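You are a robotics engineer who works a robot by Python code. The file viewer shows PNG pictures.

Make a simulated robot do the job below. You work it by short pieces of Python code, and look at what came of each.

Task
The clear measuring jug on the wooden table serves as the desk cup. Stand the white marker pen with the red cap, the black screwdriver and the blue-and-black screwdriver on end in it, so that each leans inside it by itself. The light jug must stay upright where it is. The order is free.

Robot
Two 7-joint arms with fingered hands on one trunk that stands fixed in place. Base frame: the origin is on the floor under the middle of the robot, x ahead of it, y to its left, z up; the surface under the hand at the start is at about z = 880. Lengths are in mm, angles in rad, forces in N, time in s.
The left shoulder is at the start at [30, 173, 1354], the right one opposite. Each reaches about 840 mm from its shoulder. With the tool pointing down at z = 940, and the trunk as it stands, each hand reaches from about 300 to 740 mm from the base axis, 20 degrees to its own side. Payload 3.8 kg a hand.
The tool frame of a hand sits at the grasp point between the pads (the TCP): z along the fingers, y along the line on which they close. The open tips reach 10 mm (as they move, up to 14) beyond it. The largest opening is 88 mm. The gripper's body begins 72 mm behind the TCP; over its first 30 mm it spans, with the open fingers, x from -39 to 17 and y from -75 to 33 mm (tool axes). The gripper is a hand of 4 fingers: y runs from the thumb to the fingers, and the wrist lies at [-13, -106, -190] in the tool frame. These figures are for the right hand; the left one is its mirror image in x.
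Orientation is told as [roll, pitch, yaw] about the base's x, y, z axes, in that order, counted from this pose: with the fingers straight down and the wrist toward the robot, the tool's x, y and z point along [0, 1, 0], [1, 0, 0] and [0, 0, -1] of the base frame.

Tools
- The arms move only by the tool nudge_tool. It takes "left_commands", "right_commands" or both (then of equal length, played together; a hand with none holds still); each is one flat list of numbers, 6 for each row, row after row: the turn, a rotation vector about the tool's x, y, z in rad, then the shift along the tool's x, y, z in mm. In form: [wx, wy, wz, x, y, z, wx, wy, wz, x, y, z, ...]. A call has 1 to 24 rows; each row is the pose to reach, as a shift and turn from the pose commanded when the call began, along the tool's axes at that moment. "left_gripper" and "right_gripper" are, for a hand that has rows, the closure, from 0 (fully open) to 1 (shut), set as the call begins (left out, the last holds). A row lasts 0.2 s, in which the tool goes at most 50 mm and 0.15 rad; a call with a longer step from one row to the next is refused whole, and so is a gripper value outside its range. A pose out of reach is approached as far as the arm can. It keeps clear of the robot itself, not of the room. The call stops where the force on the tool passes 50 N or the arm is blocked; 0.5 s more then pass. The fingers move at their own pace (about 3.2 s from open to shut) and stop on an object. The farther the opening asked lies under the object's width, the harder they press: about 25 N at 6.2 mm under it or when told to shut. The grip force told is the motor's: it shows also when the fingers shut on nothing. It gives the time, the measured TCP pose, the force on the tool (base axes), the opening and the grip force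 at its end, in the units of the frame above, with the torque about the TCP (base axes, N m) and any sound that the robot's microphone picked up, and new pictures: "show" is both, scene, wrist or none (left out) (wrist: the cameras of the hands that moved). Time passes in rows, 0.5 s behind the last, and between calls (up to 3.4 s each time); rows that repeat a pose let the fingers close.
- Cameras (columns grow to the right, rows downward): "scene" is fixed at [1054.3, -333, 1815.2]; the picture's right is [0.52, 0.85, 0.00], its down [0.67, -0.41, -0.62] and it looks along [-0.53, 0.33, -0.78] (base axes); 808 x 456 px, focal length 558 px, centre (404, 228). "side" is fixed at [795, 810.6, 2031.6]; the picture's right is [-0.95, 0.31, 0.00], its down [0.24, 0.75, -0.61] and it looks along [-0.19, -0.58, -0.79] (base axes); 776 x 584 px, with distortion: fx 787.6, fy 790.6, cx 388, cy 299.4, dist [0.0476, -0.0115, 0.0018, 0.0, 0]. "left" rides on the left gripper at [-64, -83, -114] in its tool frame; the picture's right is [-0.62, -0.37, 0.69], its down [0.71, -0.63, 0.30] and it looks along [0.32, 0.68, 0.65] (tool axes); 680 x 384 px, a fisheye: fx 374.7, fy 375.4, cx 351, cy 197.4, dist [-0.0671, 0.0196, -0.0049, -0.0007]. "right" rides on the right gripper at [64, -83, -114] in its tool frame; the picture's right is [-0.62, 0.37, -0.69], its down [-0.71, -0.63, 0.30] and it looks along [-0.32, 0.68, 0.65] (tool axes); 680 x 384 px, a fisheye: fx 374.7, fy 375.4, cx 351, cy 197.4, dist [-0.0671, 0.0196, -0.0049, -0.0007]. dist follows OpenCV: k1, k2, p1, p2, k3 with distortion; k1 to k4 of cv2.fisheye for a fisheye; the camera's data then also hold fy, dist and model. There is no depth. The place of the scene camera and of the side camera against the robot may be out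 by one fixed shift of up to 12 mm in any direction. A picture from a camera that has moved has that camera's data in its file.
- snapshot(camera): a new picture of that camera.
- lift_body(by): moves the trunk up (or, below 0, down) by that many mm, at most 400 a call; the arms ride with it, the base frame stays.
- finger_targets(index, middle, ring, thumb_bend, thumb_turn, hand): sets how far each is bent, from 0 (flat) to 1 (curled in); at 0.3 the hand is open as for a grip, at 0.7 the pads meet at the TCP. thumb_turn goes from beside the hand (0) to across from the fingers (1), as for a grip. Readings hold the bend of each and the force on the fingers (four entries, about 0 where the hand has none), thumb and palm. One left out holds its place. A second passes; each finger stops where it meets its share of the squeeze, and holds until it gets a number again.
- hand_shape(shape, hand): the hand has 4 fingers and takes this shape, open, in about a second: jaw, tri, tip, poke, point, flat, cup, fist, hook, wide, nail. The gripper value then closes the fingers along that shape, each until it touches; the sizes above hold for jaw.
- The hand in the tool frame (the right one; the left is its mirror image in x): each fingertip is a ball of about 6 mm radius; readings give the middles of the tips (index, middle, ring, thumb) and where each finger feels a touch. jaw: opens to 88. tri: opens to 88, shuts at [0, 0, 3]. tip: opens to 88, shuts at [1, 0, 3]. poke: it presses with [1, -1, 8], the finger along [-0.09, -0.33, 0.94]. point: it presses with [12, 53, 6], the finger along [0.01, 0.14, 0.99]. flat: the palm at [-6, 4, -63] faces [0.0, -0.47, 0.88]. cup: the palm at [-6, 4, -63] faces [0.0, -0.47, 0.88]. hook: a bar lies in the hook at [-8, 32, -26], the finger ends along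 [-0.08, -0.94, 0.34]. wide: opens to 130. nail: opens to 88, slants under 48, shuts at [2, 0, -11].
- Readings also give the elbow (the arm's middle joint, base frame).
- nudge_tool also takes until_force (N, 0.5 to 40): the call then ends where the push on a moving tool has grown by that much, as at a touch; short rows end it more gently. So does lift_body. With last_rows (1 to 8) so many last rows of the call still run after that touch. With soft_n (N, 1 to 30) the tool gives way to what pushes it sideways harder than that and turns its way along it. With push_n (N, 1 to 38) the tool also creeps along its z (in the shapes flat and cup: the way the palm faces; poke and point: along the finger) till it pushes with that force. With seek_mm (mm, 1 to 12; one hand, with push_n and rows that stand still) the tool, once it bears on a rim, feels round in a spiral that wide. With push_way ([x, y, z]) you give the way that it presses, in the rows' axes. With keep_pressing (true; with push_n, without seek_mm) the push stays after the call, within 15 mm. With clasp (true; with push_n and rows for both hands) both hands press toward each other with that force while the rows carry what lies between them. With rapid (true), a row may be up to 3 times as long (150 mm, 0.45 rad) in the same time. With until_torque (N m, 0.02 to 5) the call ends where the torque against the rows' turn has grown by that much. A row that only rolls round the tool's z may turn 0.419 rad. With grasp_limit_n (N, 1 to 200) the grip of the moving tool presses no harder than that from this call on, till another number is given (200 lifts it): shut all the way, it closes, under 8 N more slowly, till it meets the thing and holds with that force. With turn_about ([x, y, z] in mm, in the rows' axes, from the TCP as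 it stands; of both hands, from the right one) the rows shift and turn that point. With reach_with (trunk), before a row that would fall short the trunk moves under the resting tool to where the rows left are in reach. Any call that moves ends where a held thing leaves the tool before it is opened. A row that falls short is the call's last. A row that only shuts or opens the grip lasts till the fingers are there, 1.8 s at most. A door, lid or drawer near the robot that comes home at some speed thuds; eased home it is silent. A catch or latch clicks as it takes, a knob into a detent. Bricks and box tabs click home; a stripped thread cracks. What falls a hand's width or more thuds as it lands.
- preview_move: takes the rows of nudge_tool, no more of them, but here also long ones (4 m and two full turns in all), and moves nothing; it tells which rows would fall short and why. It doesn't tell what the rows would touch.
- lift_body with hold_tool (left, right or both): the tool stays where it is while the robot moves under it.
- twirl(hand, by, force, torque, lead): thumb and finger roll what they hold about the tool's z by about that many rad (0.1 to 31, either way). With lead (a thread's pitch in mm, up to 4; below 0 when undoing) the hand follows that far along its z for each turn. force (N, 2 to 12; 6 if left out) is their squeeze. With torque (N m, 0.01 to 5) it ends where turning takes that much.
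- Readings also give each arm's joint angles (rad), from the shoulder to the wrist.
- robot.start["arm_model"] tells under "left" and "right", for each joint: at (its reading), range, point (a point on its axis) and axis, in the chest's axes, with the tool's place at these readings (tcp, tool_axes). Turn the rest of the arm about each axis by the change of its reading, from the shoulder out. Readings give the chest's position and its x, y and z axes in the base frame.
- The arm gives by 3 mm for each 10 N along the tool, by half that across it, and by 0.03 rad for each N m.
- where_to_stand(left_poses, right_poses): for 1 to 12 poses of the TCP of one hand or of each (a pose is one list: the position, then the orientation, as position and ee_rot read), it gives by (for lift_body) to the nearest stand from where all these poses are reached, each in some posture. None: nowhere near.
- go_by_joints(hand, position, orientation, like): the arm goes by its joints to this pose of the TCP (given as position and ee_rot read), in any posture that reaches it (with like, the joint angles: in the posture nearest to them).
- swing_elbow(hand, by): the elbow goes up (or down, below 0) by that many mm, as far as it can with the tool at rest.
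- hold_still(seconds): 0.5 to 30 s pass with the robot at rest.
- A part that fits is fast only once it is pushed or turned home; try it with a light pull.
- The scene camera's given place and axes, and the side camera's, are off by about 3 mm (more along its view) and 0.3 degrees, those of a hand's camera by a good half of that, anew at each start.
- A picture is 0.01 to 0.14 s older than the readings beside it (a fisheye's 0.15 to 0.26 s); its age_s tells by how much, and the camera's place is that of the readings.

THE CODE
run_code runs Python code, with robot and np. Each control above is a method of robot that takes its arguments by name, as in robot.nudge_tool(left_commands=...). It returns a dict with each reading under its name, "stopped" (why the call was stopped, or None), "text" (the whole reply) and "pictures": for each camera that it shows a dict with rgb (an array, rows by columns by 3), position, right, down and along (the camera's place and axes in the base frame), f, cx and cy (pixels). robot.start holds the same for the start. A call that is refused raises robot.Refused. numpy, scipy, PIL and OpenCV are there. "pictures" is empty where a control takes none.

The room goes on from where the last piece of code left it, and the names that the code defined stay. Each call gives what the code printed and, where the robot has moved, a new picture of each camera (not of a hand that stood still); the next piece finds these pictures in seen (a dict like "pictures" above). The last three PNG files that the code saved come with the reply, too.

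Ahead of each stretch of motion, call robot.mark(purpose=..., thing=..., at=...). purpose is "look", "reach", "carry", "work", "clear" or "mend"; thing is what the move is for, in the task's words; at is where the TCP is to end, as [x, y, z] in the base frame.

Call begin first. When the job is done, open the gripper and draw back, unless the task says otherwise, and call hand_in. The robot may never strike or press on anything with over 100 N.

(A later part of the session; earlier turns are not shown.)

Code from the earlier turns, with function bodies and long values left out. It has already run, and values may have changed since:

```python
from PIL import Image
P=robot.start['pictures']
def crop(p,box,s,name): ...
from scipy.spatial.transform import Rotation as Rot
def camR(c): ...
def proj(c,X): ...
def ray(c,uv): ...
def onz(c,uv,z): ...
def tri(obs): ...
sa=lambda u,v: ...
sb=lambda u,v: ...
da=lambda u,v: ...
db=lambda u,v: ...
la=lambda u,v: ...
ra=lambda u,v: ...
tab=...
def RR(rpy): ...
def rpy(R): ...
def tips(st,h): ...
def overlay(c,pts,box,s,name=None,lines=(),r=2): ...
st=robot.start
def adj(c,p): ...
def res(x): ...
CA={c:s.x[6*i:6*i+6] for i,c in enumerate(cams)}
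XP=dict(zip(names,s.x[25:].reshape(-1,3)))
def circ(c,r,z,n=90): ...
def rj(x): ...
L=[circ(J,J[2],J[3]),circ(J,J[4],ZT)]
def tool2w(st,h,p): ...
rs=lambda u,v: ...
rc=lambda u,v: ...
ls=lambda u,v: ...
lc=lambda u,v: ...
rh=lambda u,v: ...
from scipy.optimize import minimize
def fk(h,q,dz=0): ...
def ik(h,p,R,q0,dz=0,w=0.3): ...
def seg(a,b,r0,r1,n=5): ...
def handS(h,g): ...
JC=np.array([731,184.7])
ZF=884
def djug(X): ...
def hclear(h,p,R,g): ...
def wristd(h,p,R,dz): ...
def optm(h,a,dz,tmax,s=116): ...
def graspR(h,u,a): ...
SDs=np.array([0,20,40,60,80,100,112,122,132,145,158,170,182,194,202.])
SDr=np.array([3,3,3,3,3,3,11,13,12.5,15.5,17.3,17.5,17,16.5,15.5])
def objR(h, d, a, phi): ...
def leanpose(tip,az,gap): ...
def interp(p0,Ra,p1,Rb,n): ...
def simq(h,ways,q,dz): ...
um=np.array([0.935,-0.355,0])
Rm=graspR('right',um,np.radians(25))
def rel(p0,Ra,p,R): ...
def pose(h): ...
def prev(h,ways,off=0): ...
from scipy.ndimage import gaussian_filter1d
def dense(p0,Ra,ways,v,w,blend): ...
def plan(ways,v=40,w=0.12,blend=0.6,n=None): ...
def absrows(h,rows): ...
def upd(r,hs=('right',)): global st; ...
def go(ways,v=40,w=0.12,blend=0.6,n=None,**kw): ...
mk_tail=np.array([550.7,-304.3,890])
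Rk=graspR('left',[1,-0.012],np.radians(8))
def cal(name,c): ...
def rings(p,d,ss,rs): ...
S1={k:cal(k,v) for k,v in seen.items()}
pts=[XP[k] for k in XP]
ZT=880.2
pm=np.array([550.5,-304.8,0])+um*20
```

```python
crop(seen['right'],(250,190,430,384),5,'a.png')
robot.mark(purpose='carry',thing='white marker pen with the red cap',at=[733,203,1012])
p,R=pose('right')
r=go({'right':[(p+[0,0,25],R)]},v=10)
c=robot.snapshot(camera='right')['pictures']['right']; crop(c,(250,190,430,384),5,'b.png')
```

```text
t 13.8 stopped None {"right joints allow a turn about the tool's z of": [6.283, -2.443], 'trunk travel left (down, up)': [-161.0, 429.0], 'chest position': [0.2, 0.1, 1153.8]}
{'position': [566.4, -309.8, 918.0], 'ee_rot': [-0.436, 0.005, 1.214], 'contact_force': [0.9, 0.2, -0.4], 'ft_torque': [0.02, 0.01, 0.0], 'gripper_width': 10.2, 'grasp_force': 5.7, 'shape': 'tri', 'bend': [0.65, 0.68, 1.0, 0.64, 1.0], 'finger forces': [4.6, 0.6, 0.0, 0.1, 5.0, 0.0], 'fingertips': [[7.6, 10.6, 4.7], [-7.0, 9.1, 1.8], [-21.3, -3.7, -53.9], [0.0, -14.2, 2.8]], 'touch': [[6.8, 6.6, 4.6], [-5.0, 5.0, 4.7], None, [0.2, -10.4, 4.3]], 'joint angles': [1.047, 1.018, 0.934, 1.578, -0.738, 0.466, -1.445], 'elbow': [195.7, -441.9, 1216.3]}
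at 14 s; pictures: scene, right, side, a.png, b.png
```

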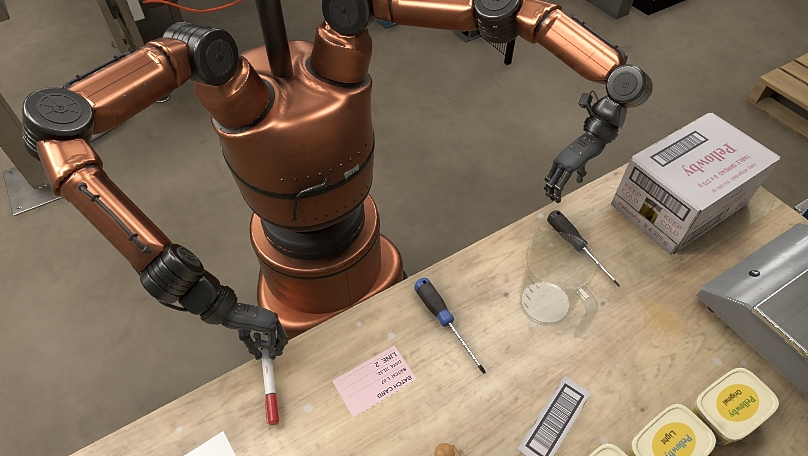

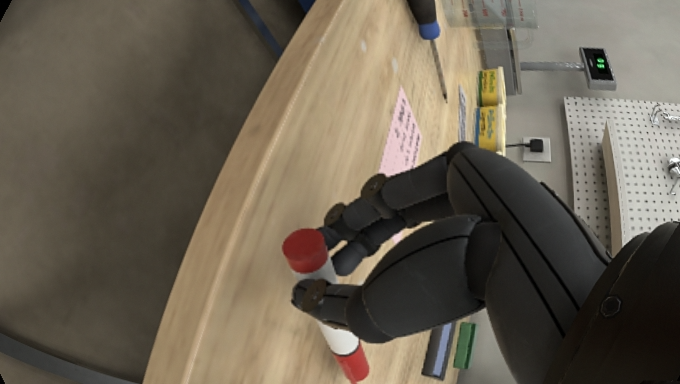

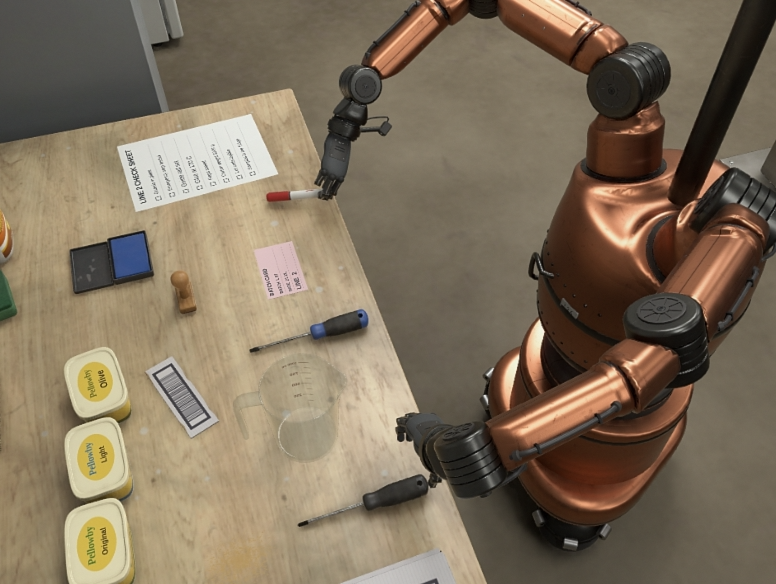

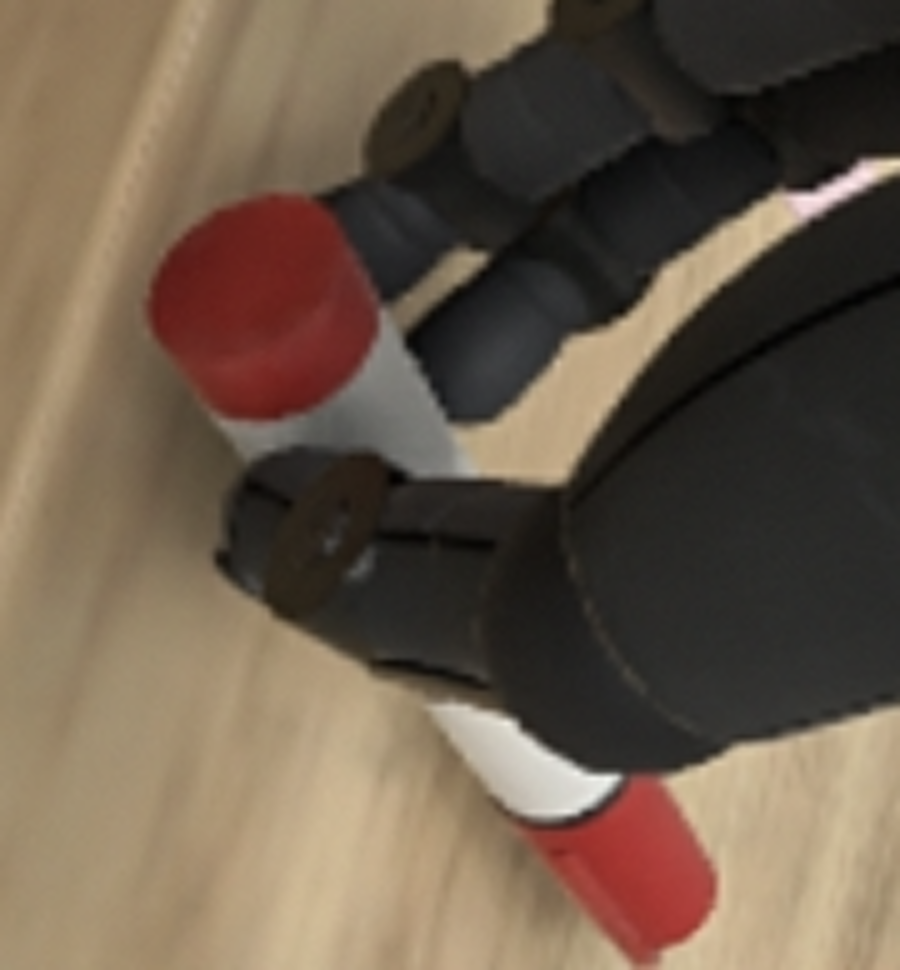

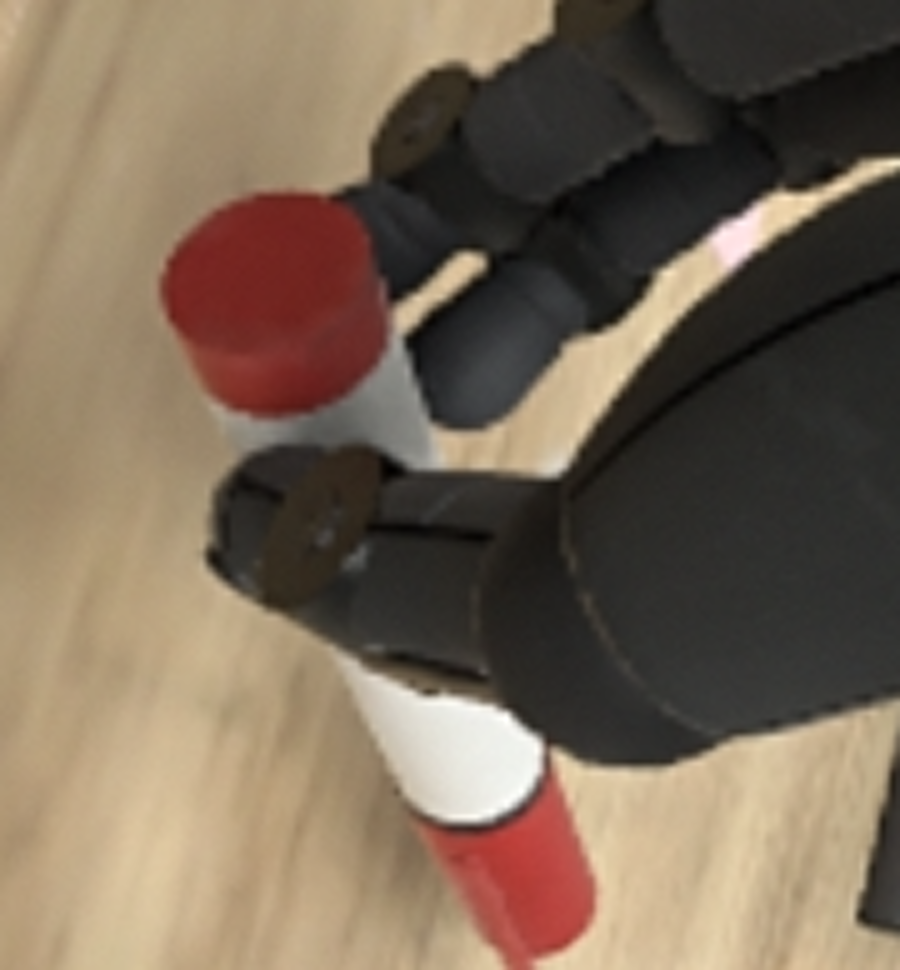

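```python
S={k:cal(k,v) for k,v in seen.items()}
p,R=pose('right')
cap,e=tri([(S['scene'],(273.5,423.5)),(S['side'],(267,197.5)),(S['right'],(250+535/5,190+915/5))]); print(cap,e)
mid,e=tri([(S['scene'],(270.3,394)),(S['side'],(290,195.7)),(S['right'],(250+478/5,190+770/5))]); print(mid,e)
dd=ray(S['right'],(250+265/5,190+272/5)); ts=np.linspace(100,170,701); Q=S['right']['position']+ts[:,None]*dd
tail=Q[np.argmin(abs(np.linalg.norm(Q-cap,axis=1)-136))]; print(tail)
print('tool',R.T@(tail-p),R.T@(cap-p),R.T@(cap-tail)/136)
LL=rings(tail,cap-tail,[0,8,45,88,136],[8.5,8.5,8.5,9,9])
a=overlay(S['right'],[],(250,204,430,384),4,lines=LL); b=overlay(S['scene'],[],(225,340,315,430),8,lines=LL)
Image.fromarray(np.concatenate([a,b],1)).save('a.png')
```

```text
[ 676.87 -349.69  895.17] [0.82 1.07 0.64]
[ 631.96 -334.32  902.16] [1.44 1.43 0.61]
[ 548.62 -308.04  912.78]
tool [17.88 -4.54 -2.54] [-96.82   1.32  70.29] [-0.84  0.04  0.54]
at 14 s; pictures: a.png
```

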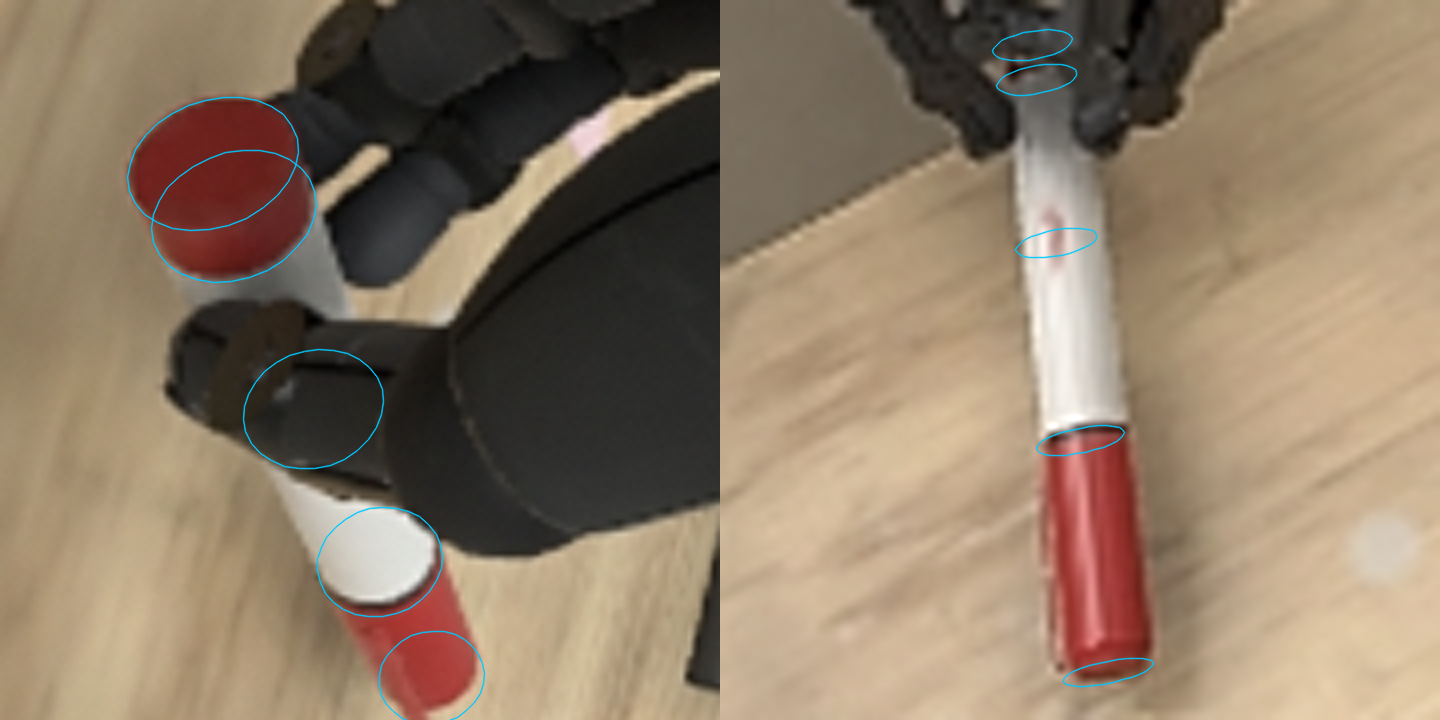

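```python
capT=R.T@(cap-p); Rj=RR([.82,-.26,-.27]); print(Rj@(R.T@(cap-tail)/136))
w=Rot.from_matrix(R.T@Rj).as_rotvec(); print(np.linalg.norm(w))
W=[]
for s in np.linspace(0,1,13)[1:]:
    Rs=R@Rot.from_rotvec(w*s).as_matrix(); cp=cap+np.array([0,70*s**2,8*s+32*s**3]); W.append((cp-Rs@capT,Rs))
print(np.array([a for a,b in W]))
pr=prev('right',W)
assert 'every row is in reach' in pr['text']
r=go({'right':W},v=30,w=0.11,blend=0.3)
```

```text
[ 0.23 -0.26 -0.94]
1.7480750474018765
[[ 571.29 -302.21  926.87]
 [ 577.05 -295.06  936.36]
 [ 583.56 -288.46  946.42]
 [ 590.67 -282.5   956.95]
 [ 598.23 -277.23  967.87]
 [ 606.09 -272.69  979.11]
 [ 614.08 -268.84  990.57]
 [ 622.03 -265.63 1002.21]
 [ 629.77 -262.99 1013.96]
 [ 637.13 -260.78 1025.78]
 [ 643.97 -258.87 1037.65]
 [ 650.13 -257.07 1049.58]]
every row is in reach
right fingertips at the last pose, as now bent (base frame): [[662.0, -254.0, 1054.0], [660.0, -265.0, 1045.0], [628.0, -309.0, 1068.0], [639.0, -253.0, 1043.0]]
t 17.5 stopped stopped in row 17 (right hand): the held thing left the tool; the commanded pose is now the measured one {"right joints allow a turn about the tool's z of": [2.269, -1.222], 'trunk travel left (down, up)': [-160.0, 430.0], 'chest position': [0.2, 0.1, 1153.8], 'heard': 'thud', 'stopped in row 17 (right hand)': 'the held thing left the tool; the commanded pose is now the measured one'}
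{'position': [644.9, -261.0, 1038.1], 'ee_rot': [0.719, -0.311, -0.148], 'contact_force': [0.6, -0.3, -0.6], 'ft_torque': [0.02, 0.0, -0.03], 'gripper_width': 0.2, 'grasp_force': 0.0, 'shape': 'tri', 'bend': [0.7, 0.7, 0.96, 0.69, 1.0], 'finger forces': [0.0, 0.0, 0.0, 0.0, 0.0, 0.1], 'fingertips': [[6.8, 3.8, 3.5], [-6.2, 5.7, 3.5], [-20.8, -6.5, -46.6], [-0.2, -6.2, 2.7]], 'joint angles': [1.0, 0.993, 0.99, 1.532, -0.024, 0.117, -0.532], 'elbow': [208.0, -431.7, 1229.6]}
at 17 s; pictures: scene, right, side
```

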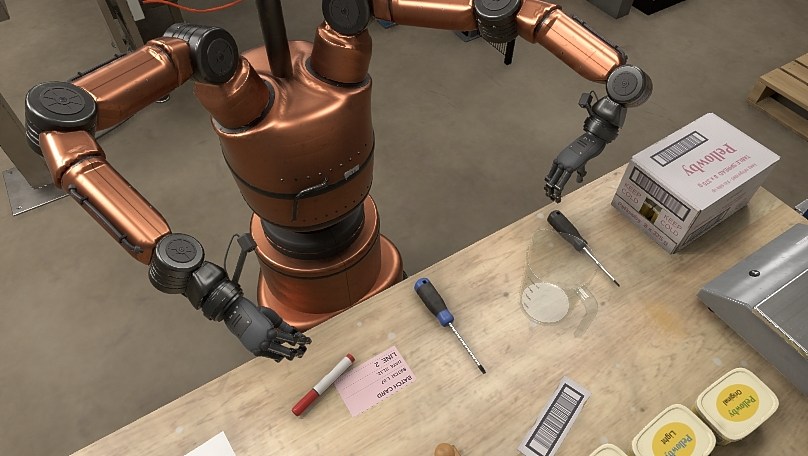

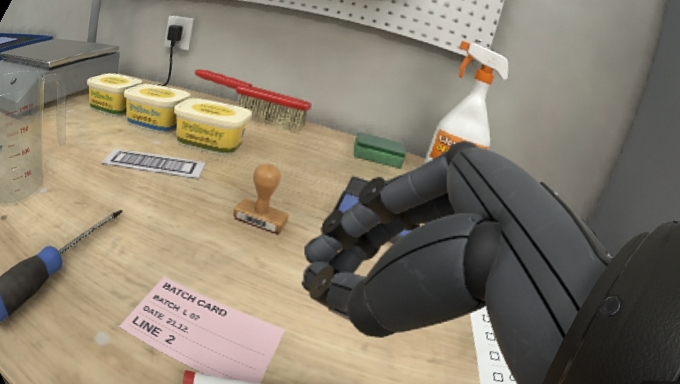

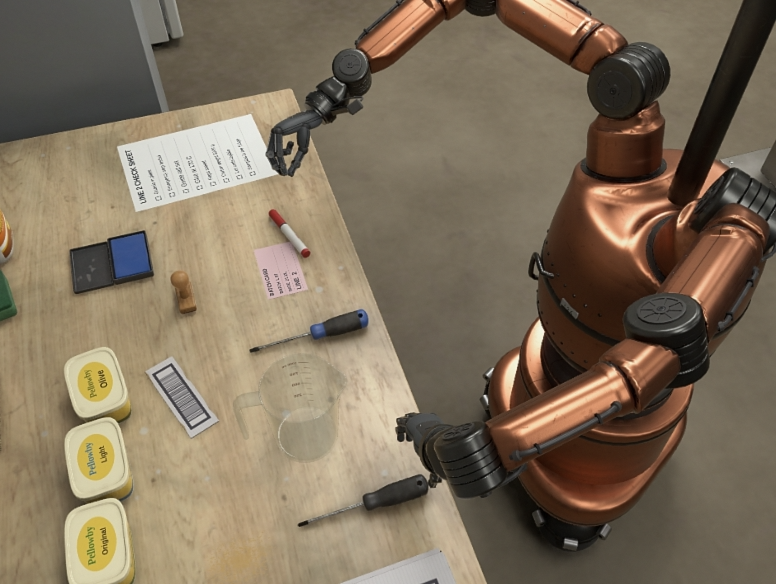

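```python
S={k:cal(k,robot.snapshot(camera=k)['pictures'][k]) for k in('scene','side','left','right')}
a=overlay(S['scene'],[XP[k] for k in('c1','c2','c3','c4')],(280,330,420,430),6); b=overlay(S['side'],[XP[k] for k in('c1','c2','c3','c4')],(220,200,360,300),6)
Image.fromarray(np.concatenate([a,b],1)).save('a.png')
crop(S['left'],(220,0,340,140),6,'b.png')
```

```text
at 17 s; pictures: a.png, b.png
```

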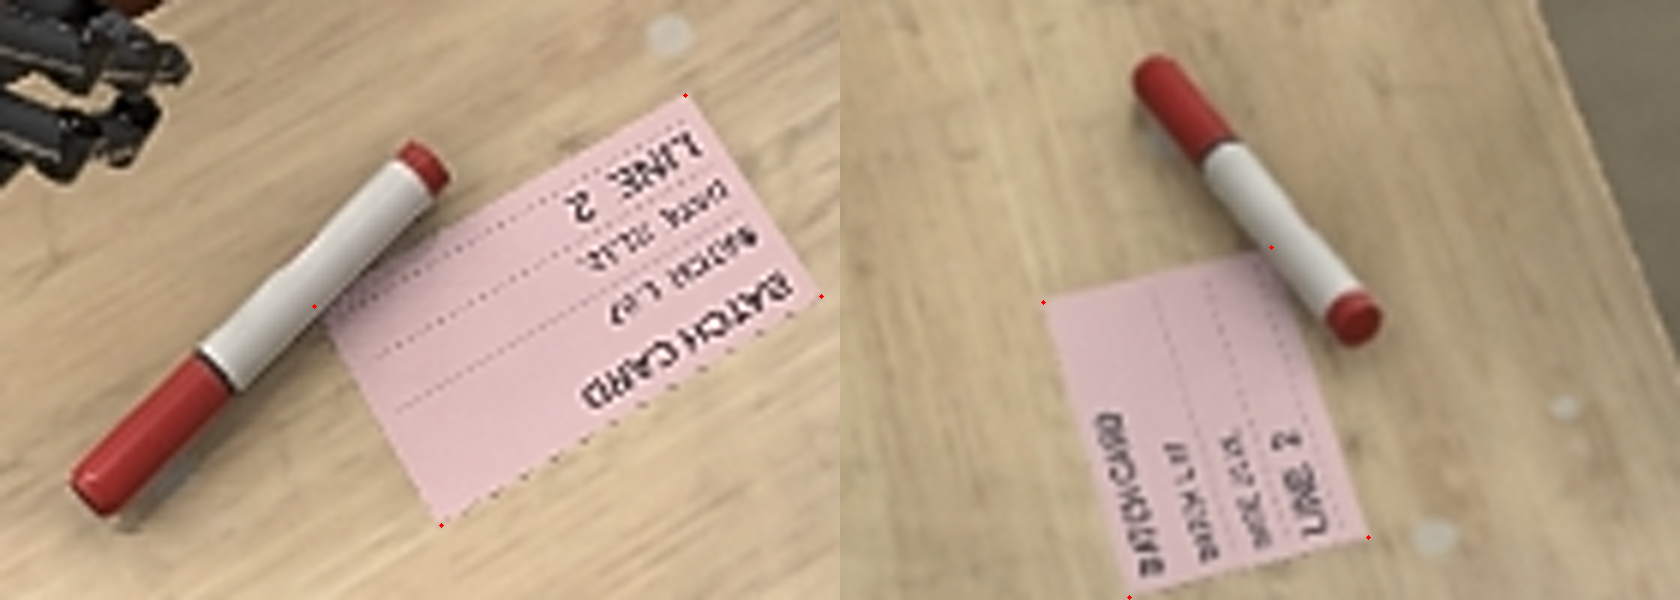

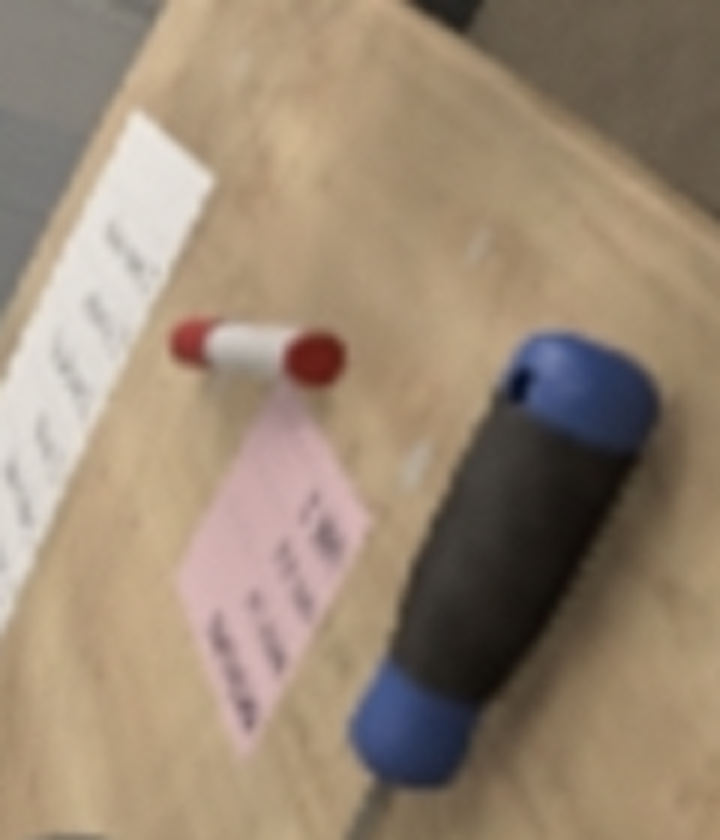

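```python
tail,e=tri([(S['scene'],(280+431/6,330+160/6)),(S['side'],(220+(1357-840)/6,200+324/6)),(S['left'],(220+317/6,359/6))]); print(tail,e)
cap,e=tri([(S['scene'],(280+87/6,330+499/6)),(S['side'],(220+(1151-840)/6,200+73/6)),(S['left'],(220+188/6,342/6))]); print(cap,e,np.linalg.norm(cap-tail))
um=cap-tail; um[2]=0; um/=np.linalg.norm(um); print(um)
handJ=handS
def handT(h,g):
    S=handJ('right',g)
    S[20:25]=seg((-27.5,23.5,-71.5),(-25,20,-32),10,10); S[25:30]=seg((-25,20,-32),(-21,-4,-34),10,9)
    if h=='left': S[:,0]*=-1
    return S
handS=handT
def optm2(capT,tailT,tmax,m=7,wd=606,h='right',rb=34):
    best=None; u=(capT-tailT)/np.linalg.norm(capT-tailT)
    def un(x): return x[:3]*100,Rot.from_rotvec(x[3:]).as_matrix()
    def con(x):
        p,R=un(x); d=R@u; e=p+R@capT; t=p+R@tailT
        return np.r_[hclear(h,p,R,21)-m,hclear(h,p,R,13)-m,wd-wristd(h,p,R,-200),100*(-d[2]-np.cos(tmax)),rb-np.linalg.norm(e[:2]-JC),40-np.linalg.norm(t[:2]-JC)]/10
    for k in range(4):
        x0=np.r_[7.31,1.85,10.6,Rot.from_matrix(RR([1,-0.2,-0.3])@Rot.from_rotvec(np.random.randn(3)*0.15).as_matrix()).as_rotvec()]
        r=minimize(lambda x:(un(x)[0]+un(x)[1]@capT)[2]/100,x0,constraints={'type':'ineq','fun':con},method='SLSQP')
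        if con(r.x).min()>-0.02 and (best is None or r.fun<best.fun): best=r
    p,R=un(best.x); print('drop',round(best.fun*100-ZF-5),p,rpy(R),'dir',R@u,'wd',round(wristd(h,p,R,-200)),'cap',p+R@capT,'tail',p+R@tailT); return p,R
for a in(0,8):
  for tm in (28,36):
    u=np.array([-np.cos(np.radians(a)),0,np.sin(np.radians(a))]); optm2(u*113+[0,0,3],-u*23+[0,0,3],np.radians(tm))
```

```text
[ 638.34 -183.8   889.17] [1.   1.08 1.22]
[ 677.02 -312.72  889.55] [0.71 0.18 0.86] 134.59086762340021
[ 0.29 -0.96  0.  ]
drop 43 [ 730.08  211.31 1033.55] [ 1.09 -0.1  -0.18] dir [ 0.   -0.47 -0.88] wd 606 cap [731.25 160.85 932.4 ] tail [ 730.59  224.7  1052.49]
drop 41 [ 735.19  209.44 1026.56] [ 1.01 -0.15 -0.45] dir [-0.11 -0.53 -0.84] wd 599 cap [723.72 151.49 930.19] tail [ 739.12  223.87 1044.29]
drop 31 [ 730.36  211.57 1021.96] [ 0.95 -0.11 -0.24] dir [-0.01 -0.47 -0.88] wd 606 cap [729.95 160.87 920.47] tail [ 731.37  224.7  1040.55]
drop 29 [ 733.38  209.92 1014.99] [ 0.87 -0.15 -0.37] dir [-0.07 -0.54 -0.84] wd 606 cap [726.42 151.01 918.28] tail [ 736.12  224.37 1032.38]
at 17 s; pictures: none, as the robot has not moved
```

```python
Rm=graspR('right',um,0); Rm=Rot.from_rotvec(um*0.035).as_matrix()@Rm; print(Rm)
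pm=tail+um*24; pm[2]=890
robot.mark(purpose='mend',thing='white marker pen with the red cap',at=[float(x) for x in pm])
r=go({'right':[(pm+[0,0,28],Rm)]},right_gripper=0.55)
c=cal('right',robot.snapshot(camera='right')['pictures']['right'])
overlay(c,[XP[k] for k in tab],(200,60,520,384),3,'a.png',lines=rings(np.r_[tail[:2],888.8],um,[0,8,45,88,136],[8.5,8.5,8.5,9,9]))
print(tips(st,'right'))
```

```text
[[-0.29  0.96  0.03]
 [ 0.96  0.29  0.01]
 [-0.    0.03 -1.  ]]
t 19.9 stopped None {"right joints allow a turn about the tool's z of": [1.92, -1.047], 'trunk travel left (down, up)': [-160.0, 430.0], 'chest position': [0.3, -0.0, 1153.8]}
{'position': [645.2, -205.1, 916.4], 'ee_rot': [0.001, -0.037, 0.29], 'contact_force': [0.3, 0.3, -0.2], 'ft_torque': [-0.03, -0.03, 0.04], 'gripper_width': 37.5, 'grasp_force': 0.1, 'shape': 'tri', 'bend': [0.51, 0.52, 0.95, 0.53, 1.0], 'finger forces': [0.0, 0.0, 0.1, 0.1, 0.0, 0.0], 'fingertips': [[7.7, 25.9, 3.5], [-7.0, 25.1, 4.7], [-20.8, -6.5, -46.6], [-0.3, -25.9, 3.0]], 'joint angles': [0.211, 0.937, 0.059, 1.414, -0.199, 0.136, -0.41], 'elbow': [302.7, -280.2, 1287.5]}
[[ 667.92 -190.28  913.87]
 [ 671.4  -204.58  912.62]
 [ 643.29 -227.43  962.71]
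 [ 620.59 -212.75  912.44]]
at 20 s; pictures: scene, right, side, a.png
```

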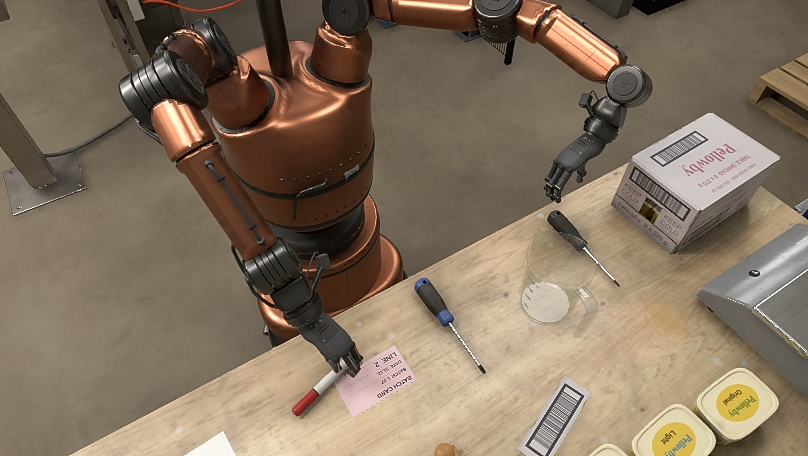

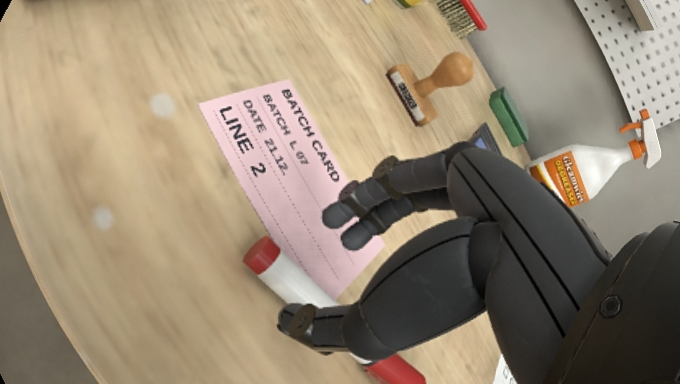

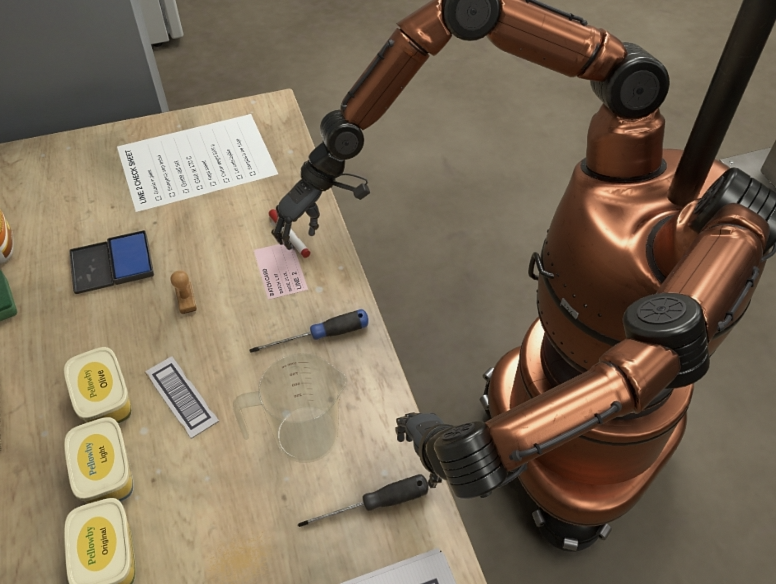

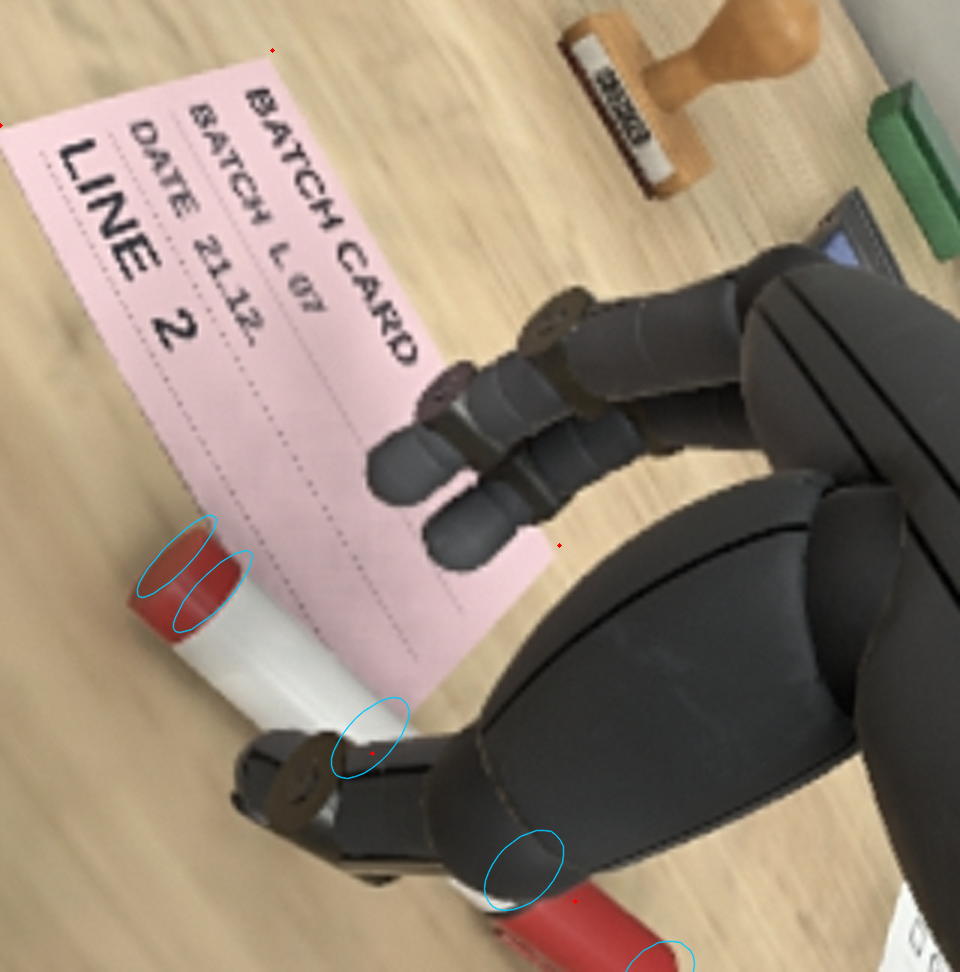

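```python
pm=tail+um*25+[-1,0,0]; pm[2]=890
r=go({'right':[(pm,Rm)]},v=8,until_force=3)
print(tips(st,'right'))
r=upd(robot.nudge_tool(right_commands=[0]*6,right_gripper=1.0,grasp_limit_n=15))
print(tips(st,'right'))
c=robot.snapshot(camera='right')['pictures']['right']; crop(c,(250,190,450,384),5,'a.png')
```

```text
t 21.6 stopped None {"right joints allow a turn about the tool's z of": [1.92, -1.047], 'trunk travel left (down, up)': [-160.0, 430.0], 'chest position': [0.2, 0.2, 1153.8]}
{'position': [644.0, -208.7, 891.4], 'ee_rot': [0.002, -0.039, 0.289], 'contact_force': [0.2, -0.7, 1.0], 'ft_torque': [-0.03, 0.02, -0.02], 'gripper_width': 37.2, 'grasp_force': 0.0, 'shape': 'tri', 'bend': [0.51, 0.52, 0.95, 0.53, 1.0], 'finger forces': [0.0, 0.0, 0.1, 0.1, 0.8, 0.0], 'fingertips': [[7.7, 25.9, 3.5], [-7.0, 25.1, 4.7], [-20.8, -6.5, -46.6], [0.4, -27.2, 3.9]], 'touch': [None, None, None, [2.7, -29.7, 10.3]], 'joint angles': [0.241, 0.991, 0.073, 1.395, -0.209, 0.101, -0.428], 'elbow': [309.8, -285.0, 1271.5]}
[[ 666.74 -193.9   888.93]
 [ 670.21 -208.2   887.67]
 [ 641.99 -231.1   937.67]
 [ 617.98 -216.01  886.44]]
t 23.5 stopped None {"right joints allow a turn about the tool's z of": [1.92, -1.047], 'trunk travel left (down, up)': [-160.0, 430.0], 'chest position': [0.2, 0.2, 1153.8]}
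{'position': [643.7, -208.8, 891.0], 'ee_rot': [0.004, -0.036, 0.29], 'contact_force': [0.6, -0.2, 0.8], 'mean force': [-0.5, -0.08, 1.67], 'ft_torque': [0.01, 0.04, 0.01], 'gripper_width': 9.8, 'grasp_force': 14.6, 'shape': 'tri', 'bend': [0.68, 0.67, 0.98, 0.62, 1.0], 'finger forces': [7.8, 6.7, 0.0, 0.1, 15.7, 0.1], 'fingertips': [[7.2, 8.0, 3.4], [-7.8, 8.7, 3.1], [-20.6, -5.5, -50.9], [-0.7, -14.9, 1.8]], 'touch': [[7.8, 5.1, 4.1], [-7.4, 5.7, 3.1], None, [0.2, -12.1, 3.4]], 'joint angles': [0.243, 0.991, 0.073, 1.395, -0.209, 0.101, -0.428], 'elbow': [308.9, -285.7, 1270.4]}
[[ 649.41 -199.57  887.92]
 [ 654.37 -213.74  888.18]
 [ 642.63 -230.83  941.59]
 [ 629.69 -213.7   888.66]]
at 24 s; pictures: scene, right, side, a.png
```

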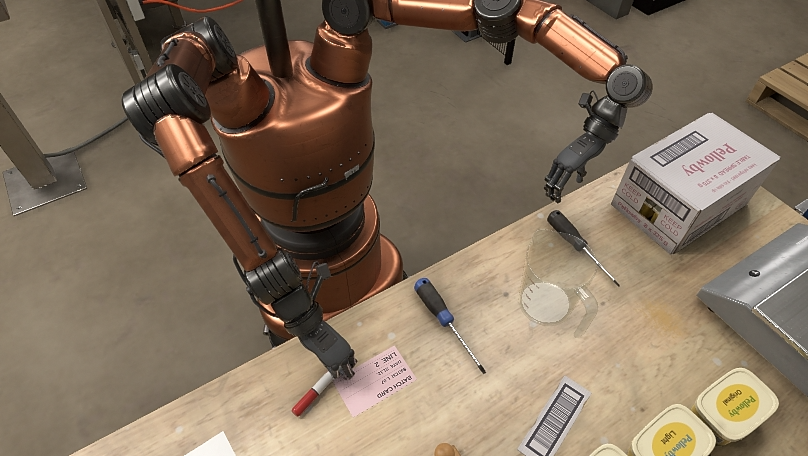

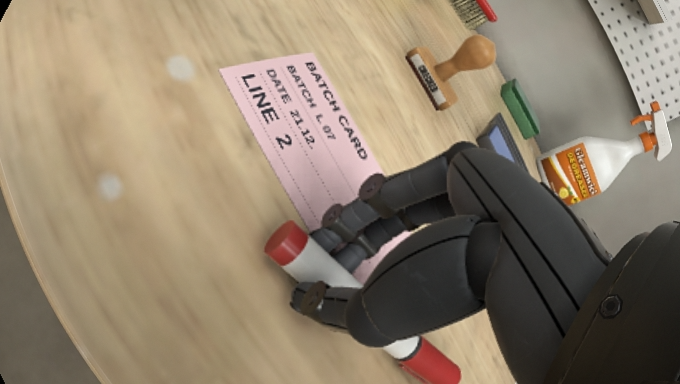

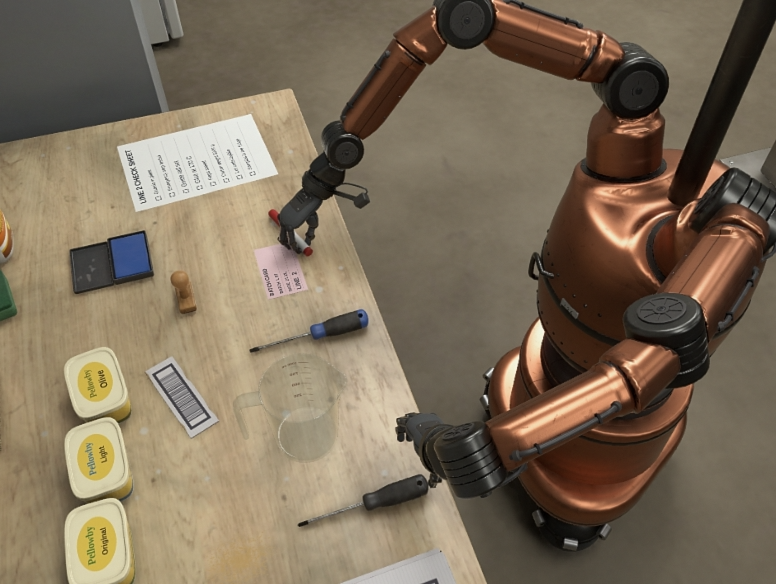

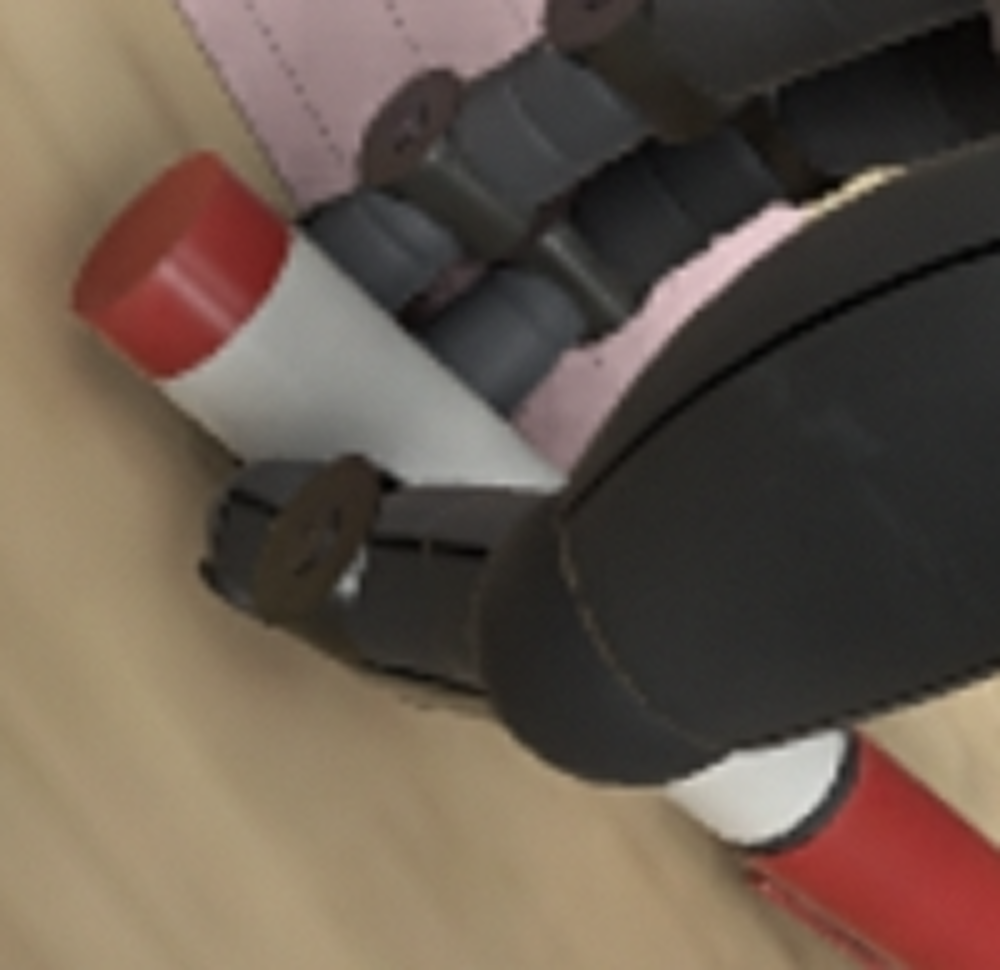

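```python
p,R=pose('right'); capT=np.array([-110,-2,2.5]); tailT=np.array([26,-3.3,2.5])
pj,Rj=optm2(capT,tailT,np.radians(31))
robot.mark(purpose='carry',thing='white marker pen with the red cap',at=[float(x) for x in pj])
w=Rot.from_matrix(R.T@Rj).as_rotvec(); R1=R@Rot.from_rotvec(w*0.22).as_matrix()
r=go({'right':[(p+[0,0,14],R),(p+[3,15,50],R1)]},v=15,w=0.08)
c=robot.snapshot(camera='right')['pictures']['right']; crop(c,(250,190,450,384),5,'a.png')
```

```text
drop 45 [ 737.82  207.41 1030.31] [ 1.06 -0.18 -0.54] dir [-0.11 -0.5  -0.86] wd 598 cap [724.7  155.32 934.27] tail [ 739.38  223.81 1050.85]
t 25.4 stopped None {"right joints allow a turn about the tool's z of": [2.094, -1.222], 'trunk travel left (down, up)': [-160.0, 430.0], 'chest position': [0.3, 0.1, 1153.8]}
{'position': [649.2, -193.5, 940.5], 'ee_rot': [0.21, -0.142, 0.139], 'contact_force': [-0.2, -0.4, -0.2], 'ft_torque': [0.01, -0.01, 0.01], 'gripper_width': 9.3, 'grasp_force': 14.7, 'shape': 'tri', 'bend': [0.67, 0.67, 1.0, 0.62, 1.0], 'finger forces': [7.4, 6.6, 0.0, 0.1, 14.2, 0.1], 'fingertips': [[6.1, 9.3, 4.7], [-7.8, 8.7, 3.1], [-20.9, -4.5, -54.3], [-0.7, -14.9, 1.8]], 'touch': [[6.1, 4.8, 4.1], [-8.1, 6.2, 2.8], None, [0.3, -11.4, 3.1]], 'joint angles': [0.368, 0.904, 0.262, 1.484, -0.127, 0.049, -0.375], 'elbow': [288.2, -316.6, 1281.4]}
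at 25 s; pictures: scene, right, side, a.png
```

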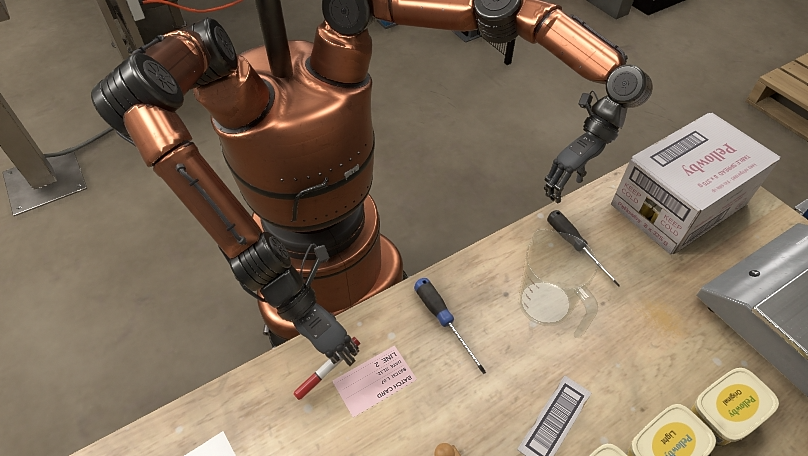

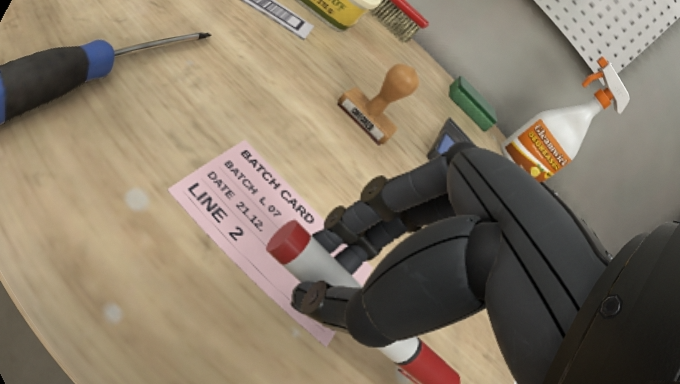

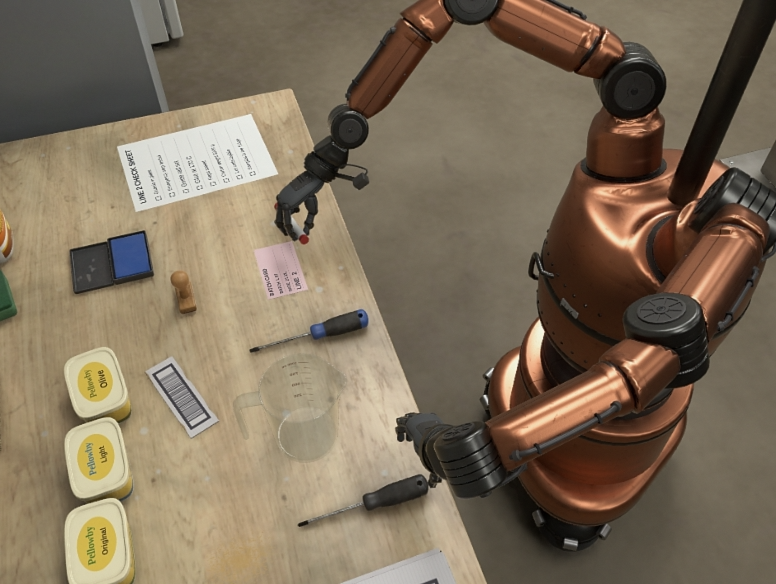

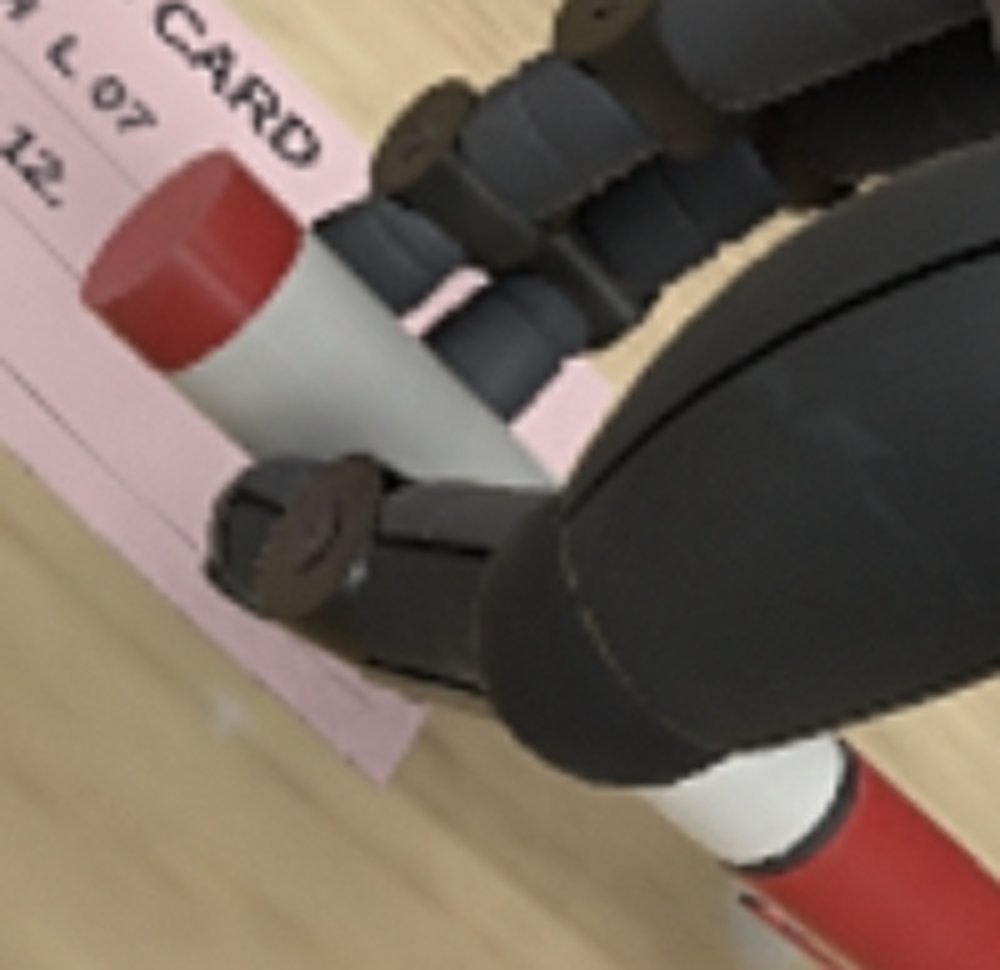

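```python
def otherclear(h,p,R):
    o='left' if h=='right' else 'right'; A=handJ(h,30);B=handJ(o,38); po,Ro=pose(o)
    a=p+A[:,:3]@R.T;b=po+B[:,:3]@Ro.T
    return (np.linalg.norm(a[:,None]-b[None],axis=2)-A[:,3:]-B[:,3]).min()
def check(h,W,obj,g,**kw):
    rows=plan({h:W},**kw)[h]; out=[]
    for p,R in absrows(h,rows):
        X=p+obj[:,:3]@R.T
        out.append([hclear(h,p,R,g).min(),(djug(X)-obj[:,3]).min(),(X[:,2]-obj[:,3]).min()-ZT,otherclear(h,p,R),wristd(h,p,R,-200)])
    out=np.array(out); d=np.diff(np.r_[np.zeros((1,6)),rows],axis=0)
    print('rows',len(rows),'hand-jug, obj-jug, obj-table, other hand',out[:,:4].min(0),'wrist',out[:,4].max().round(),'step',np.linalg.norm(d[:,3:],axis=1).max().round(),np.linalg.norm(d[:,:3],axis=1).max().round(3))
    t=robot.preview_move(**{h+'_commands':[float(x) for x in rows.ravel()]})['text']; print(t.split('\n')[0] if 'every row' in t else t)
    return out,'every row is in reach' in t
MK=seg(capT,tailT,9.5,8.5,10)
ph=np.array([722,168,1052])-Rj@capT
W=[([695,20,1155],Rj),(ph+[-10,-40,12],Rj),(ph,Rj)]
o,ok=check('right',W,MK,13,v=36,w=0.11,blend=1.2)
assert ok and o[:,:4].min()>12
r=go({'right':W},v=36,w=0.11,blend=1.2)
def snaps(ks=('scene','side','left','right')): return {k:cal(k,robot.snapshot(camera=k)['pictures'][k]) for k in ks}
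S=snaps(); p,R=pose('right')
LL=rings(p+R@tailT,R@(capT-tailT),[0,8,45,88,136],[8.5,8.5,8.5,9,9])+L
HS=handT('right',12); HP=p+HS[:,:3]@R.T
a=overlay(S['scene'],HP,(470,130,670,340),4,lines=LL); b=overlay(S['side'],HP,(220,270,420,480),4,lines=LL)
Image.fromarray(np.concatenate([a,b],1)).save('a.png')
overlay(S['right'],[],(0,0,680,384),2,'b.png',lines=LL);
```

```text
rows 17 hand-jug, obj-jug, obj-table, other hand [109.83  20.6   30.16 130.88] wrist 601.0 step 35.0 0.108
every row is in reach
t 29.4 stopped None {"right joints allow a turn about the tool's z of": [0.349, -0.873], 'trunk travel left (down, up)': [-160.0, 430.0], 'chest position': [2.0, 0.6, 1152.6]}
{'position': [734.8, 219.6, 1149.8], 'ee_rot': [1.062, -0.181, -0.546], 'contact_force': [0.3, -0.3, -0.4], 'ft_torque': [-0.01, 0.0, -0.02], 'gripper_width': 8.9, 'grasp_force': 14.9, 'shape': 'tri', 'bend': [0.68, 0.67, 1.0, 0.62, 1.0], 'finger forces': [7.8, 7.9, 0.0, 0.1, 15.7, 0.0], 'fingertips': [[8.0, 8.4, 3.4], [-7.3, 9.3, 2.6], [-21.1, -2.9, -54.4], [-1.1, -15.0, 1.9]], 'touch': [[7.7, 4.6, 3.1], [-6.5, 5.3, 3.4], None, [0.2, -11.1, 2.8]], 'joint angles': [-0.438, 1.3, 0.291, 0.768, 1.126, -0.482, -0.49], 'elbow': [315.1, -56.0, 1253.5]}
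at 29 s; pictures: scene, right, side, a.png, b.png
```

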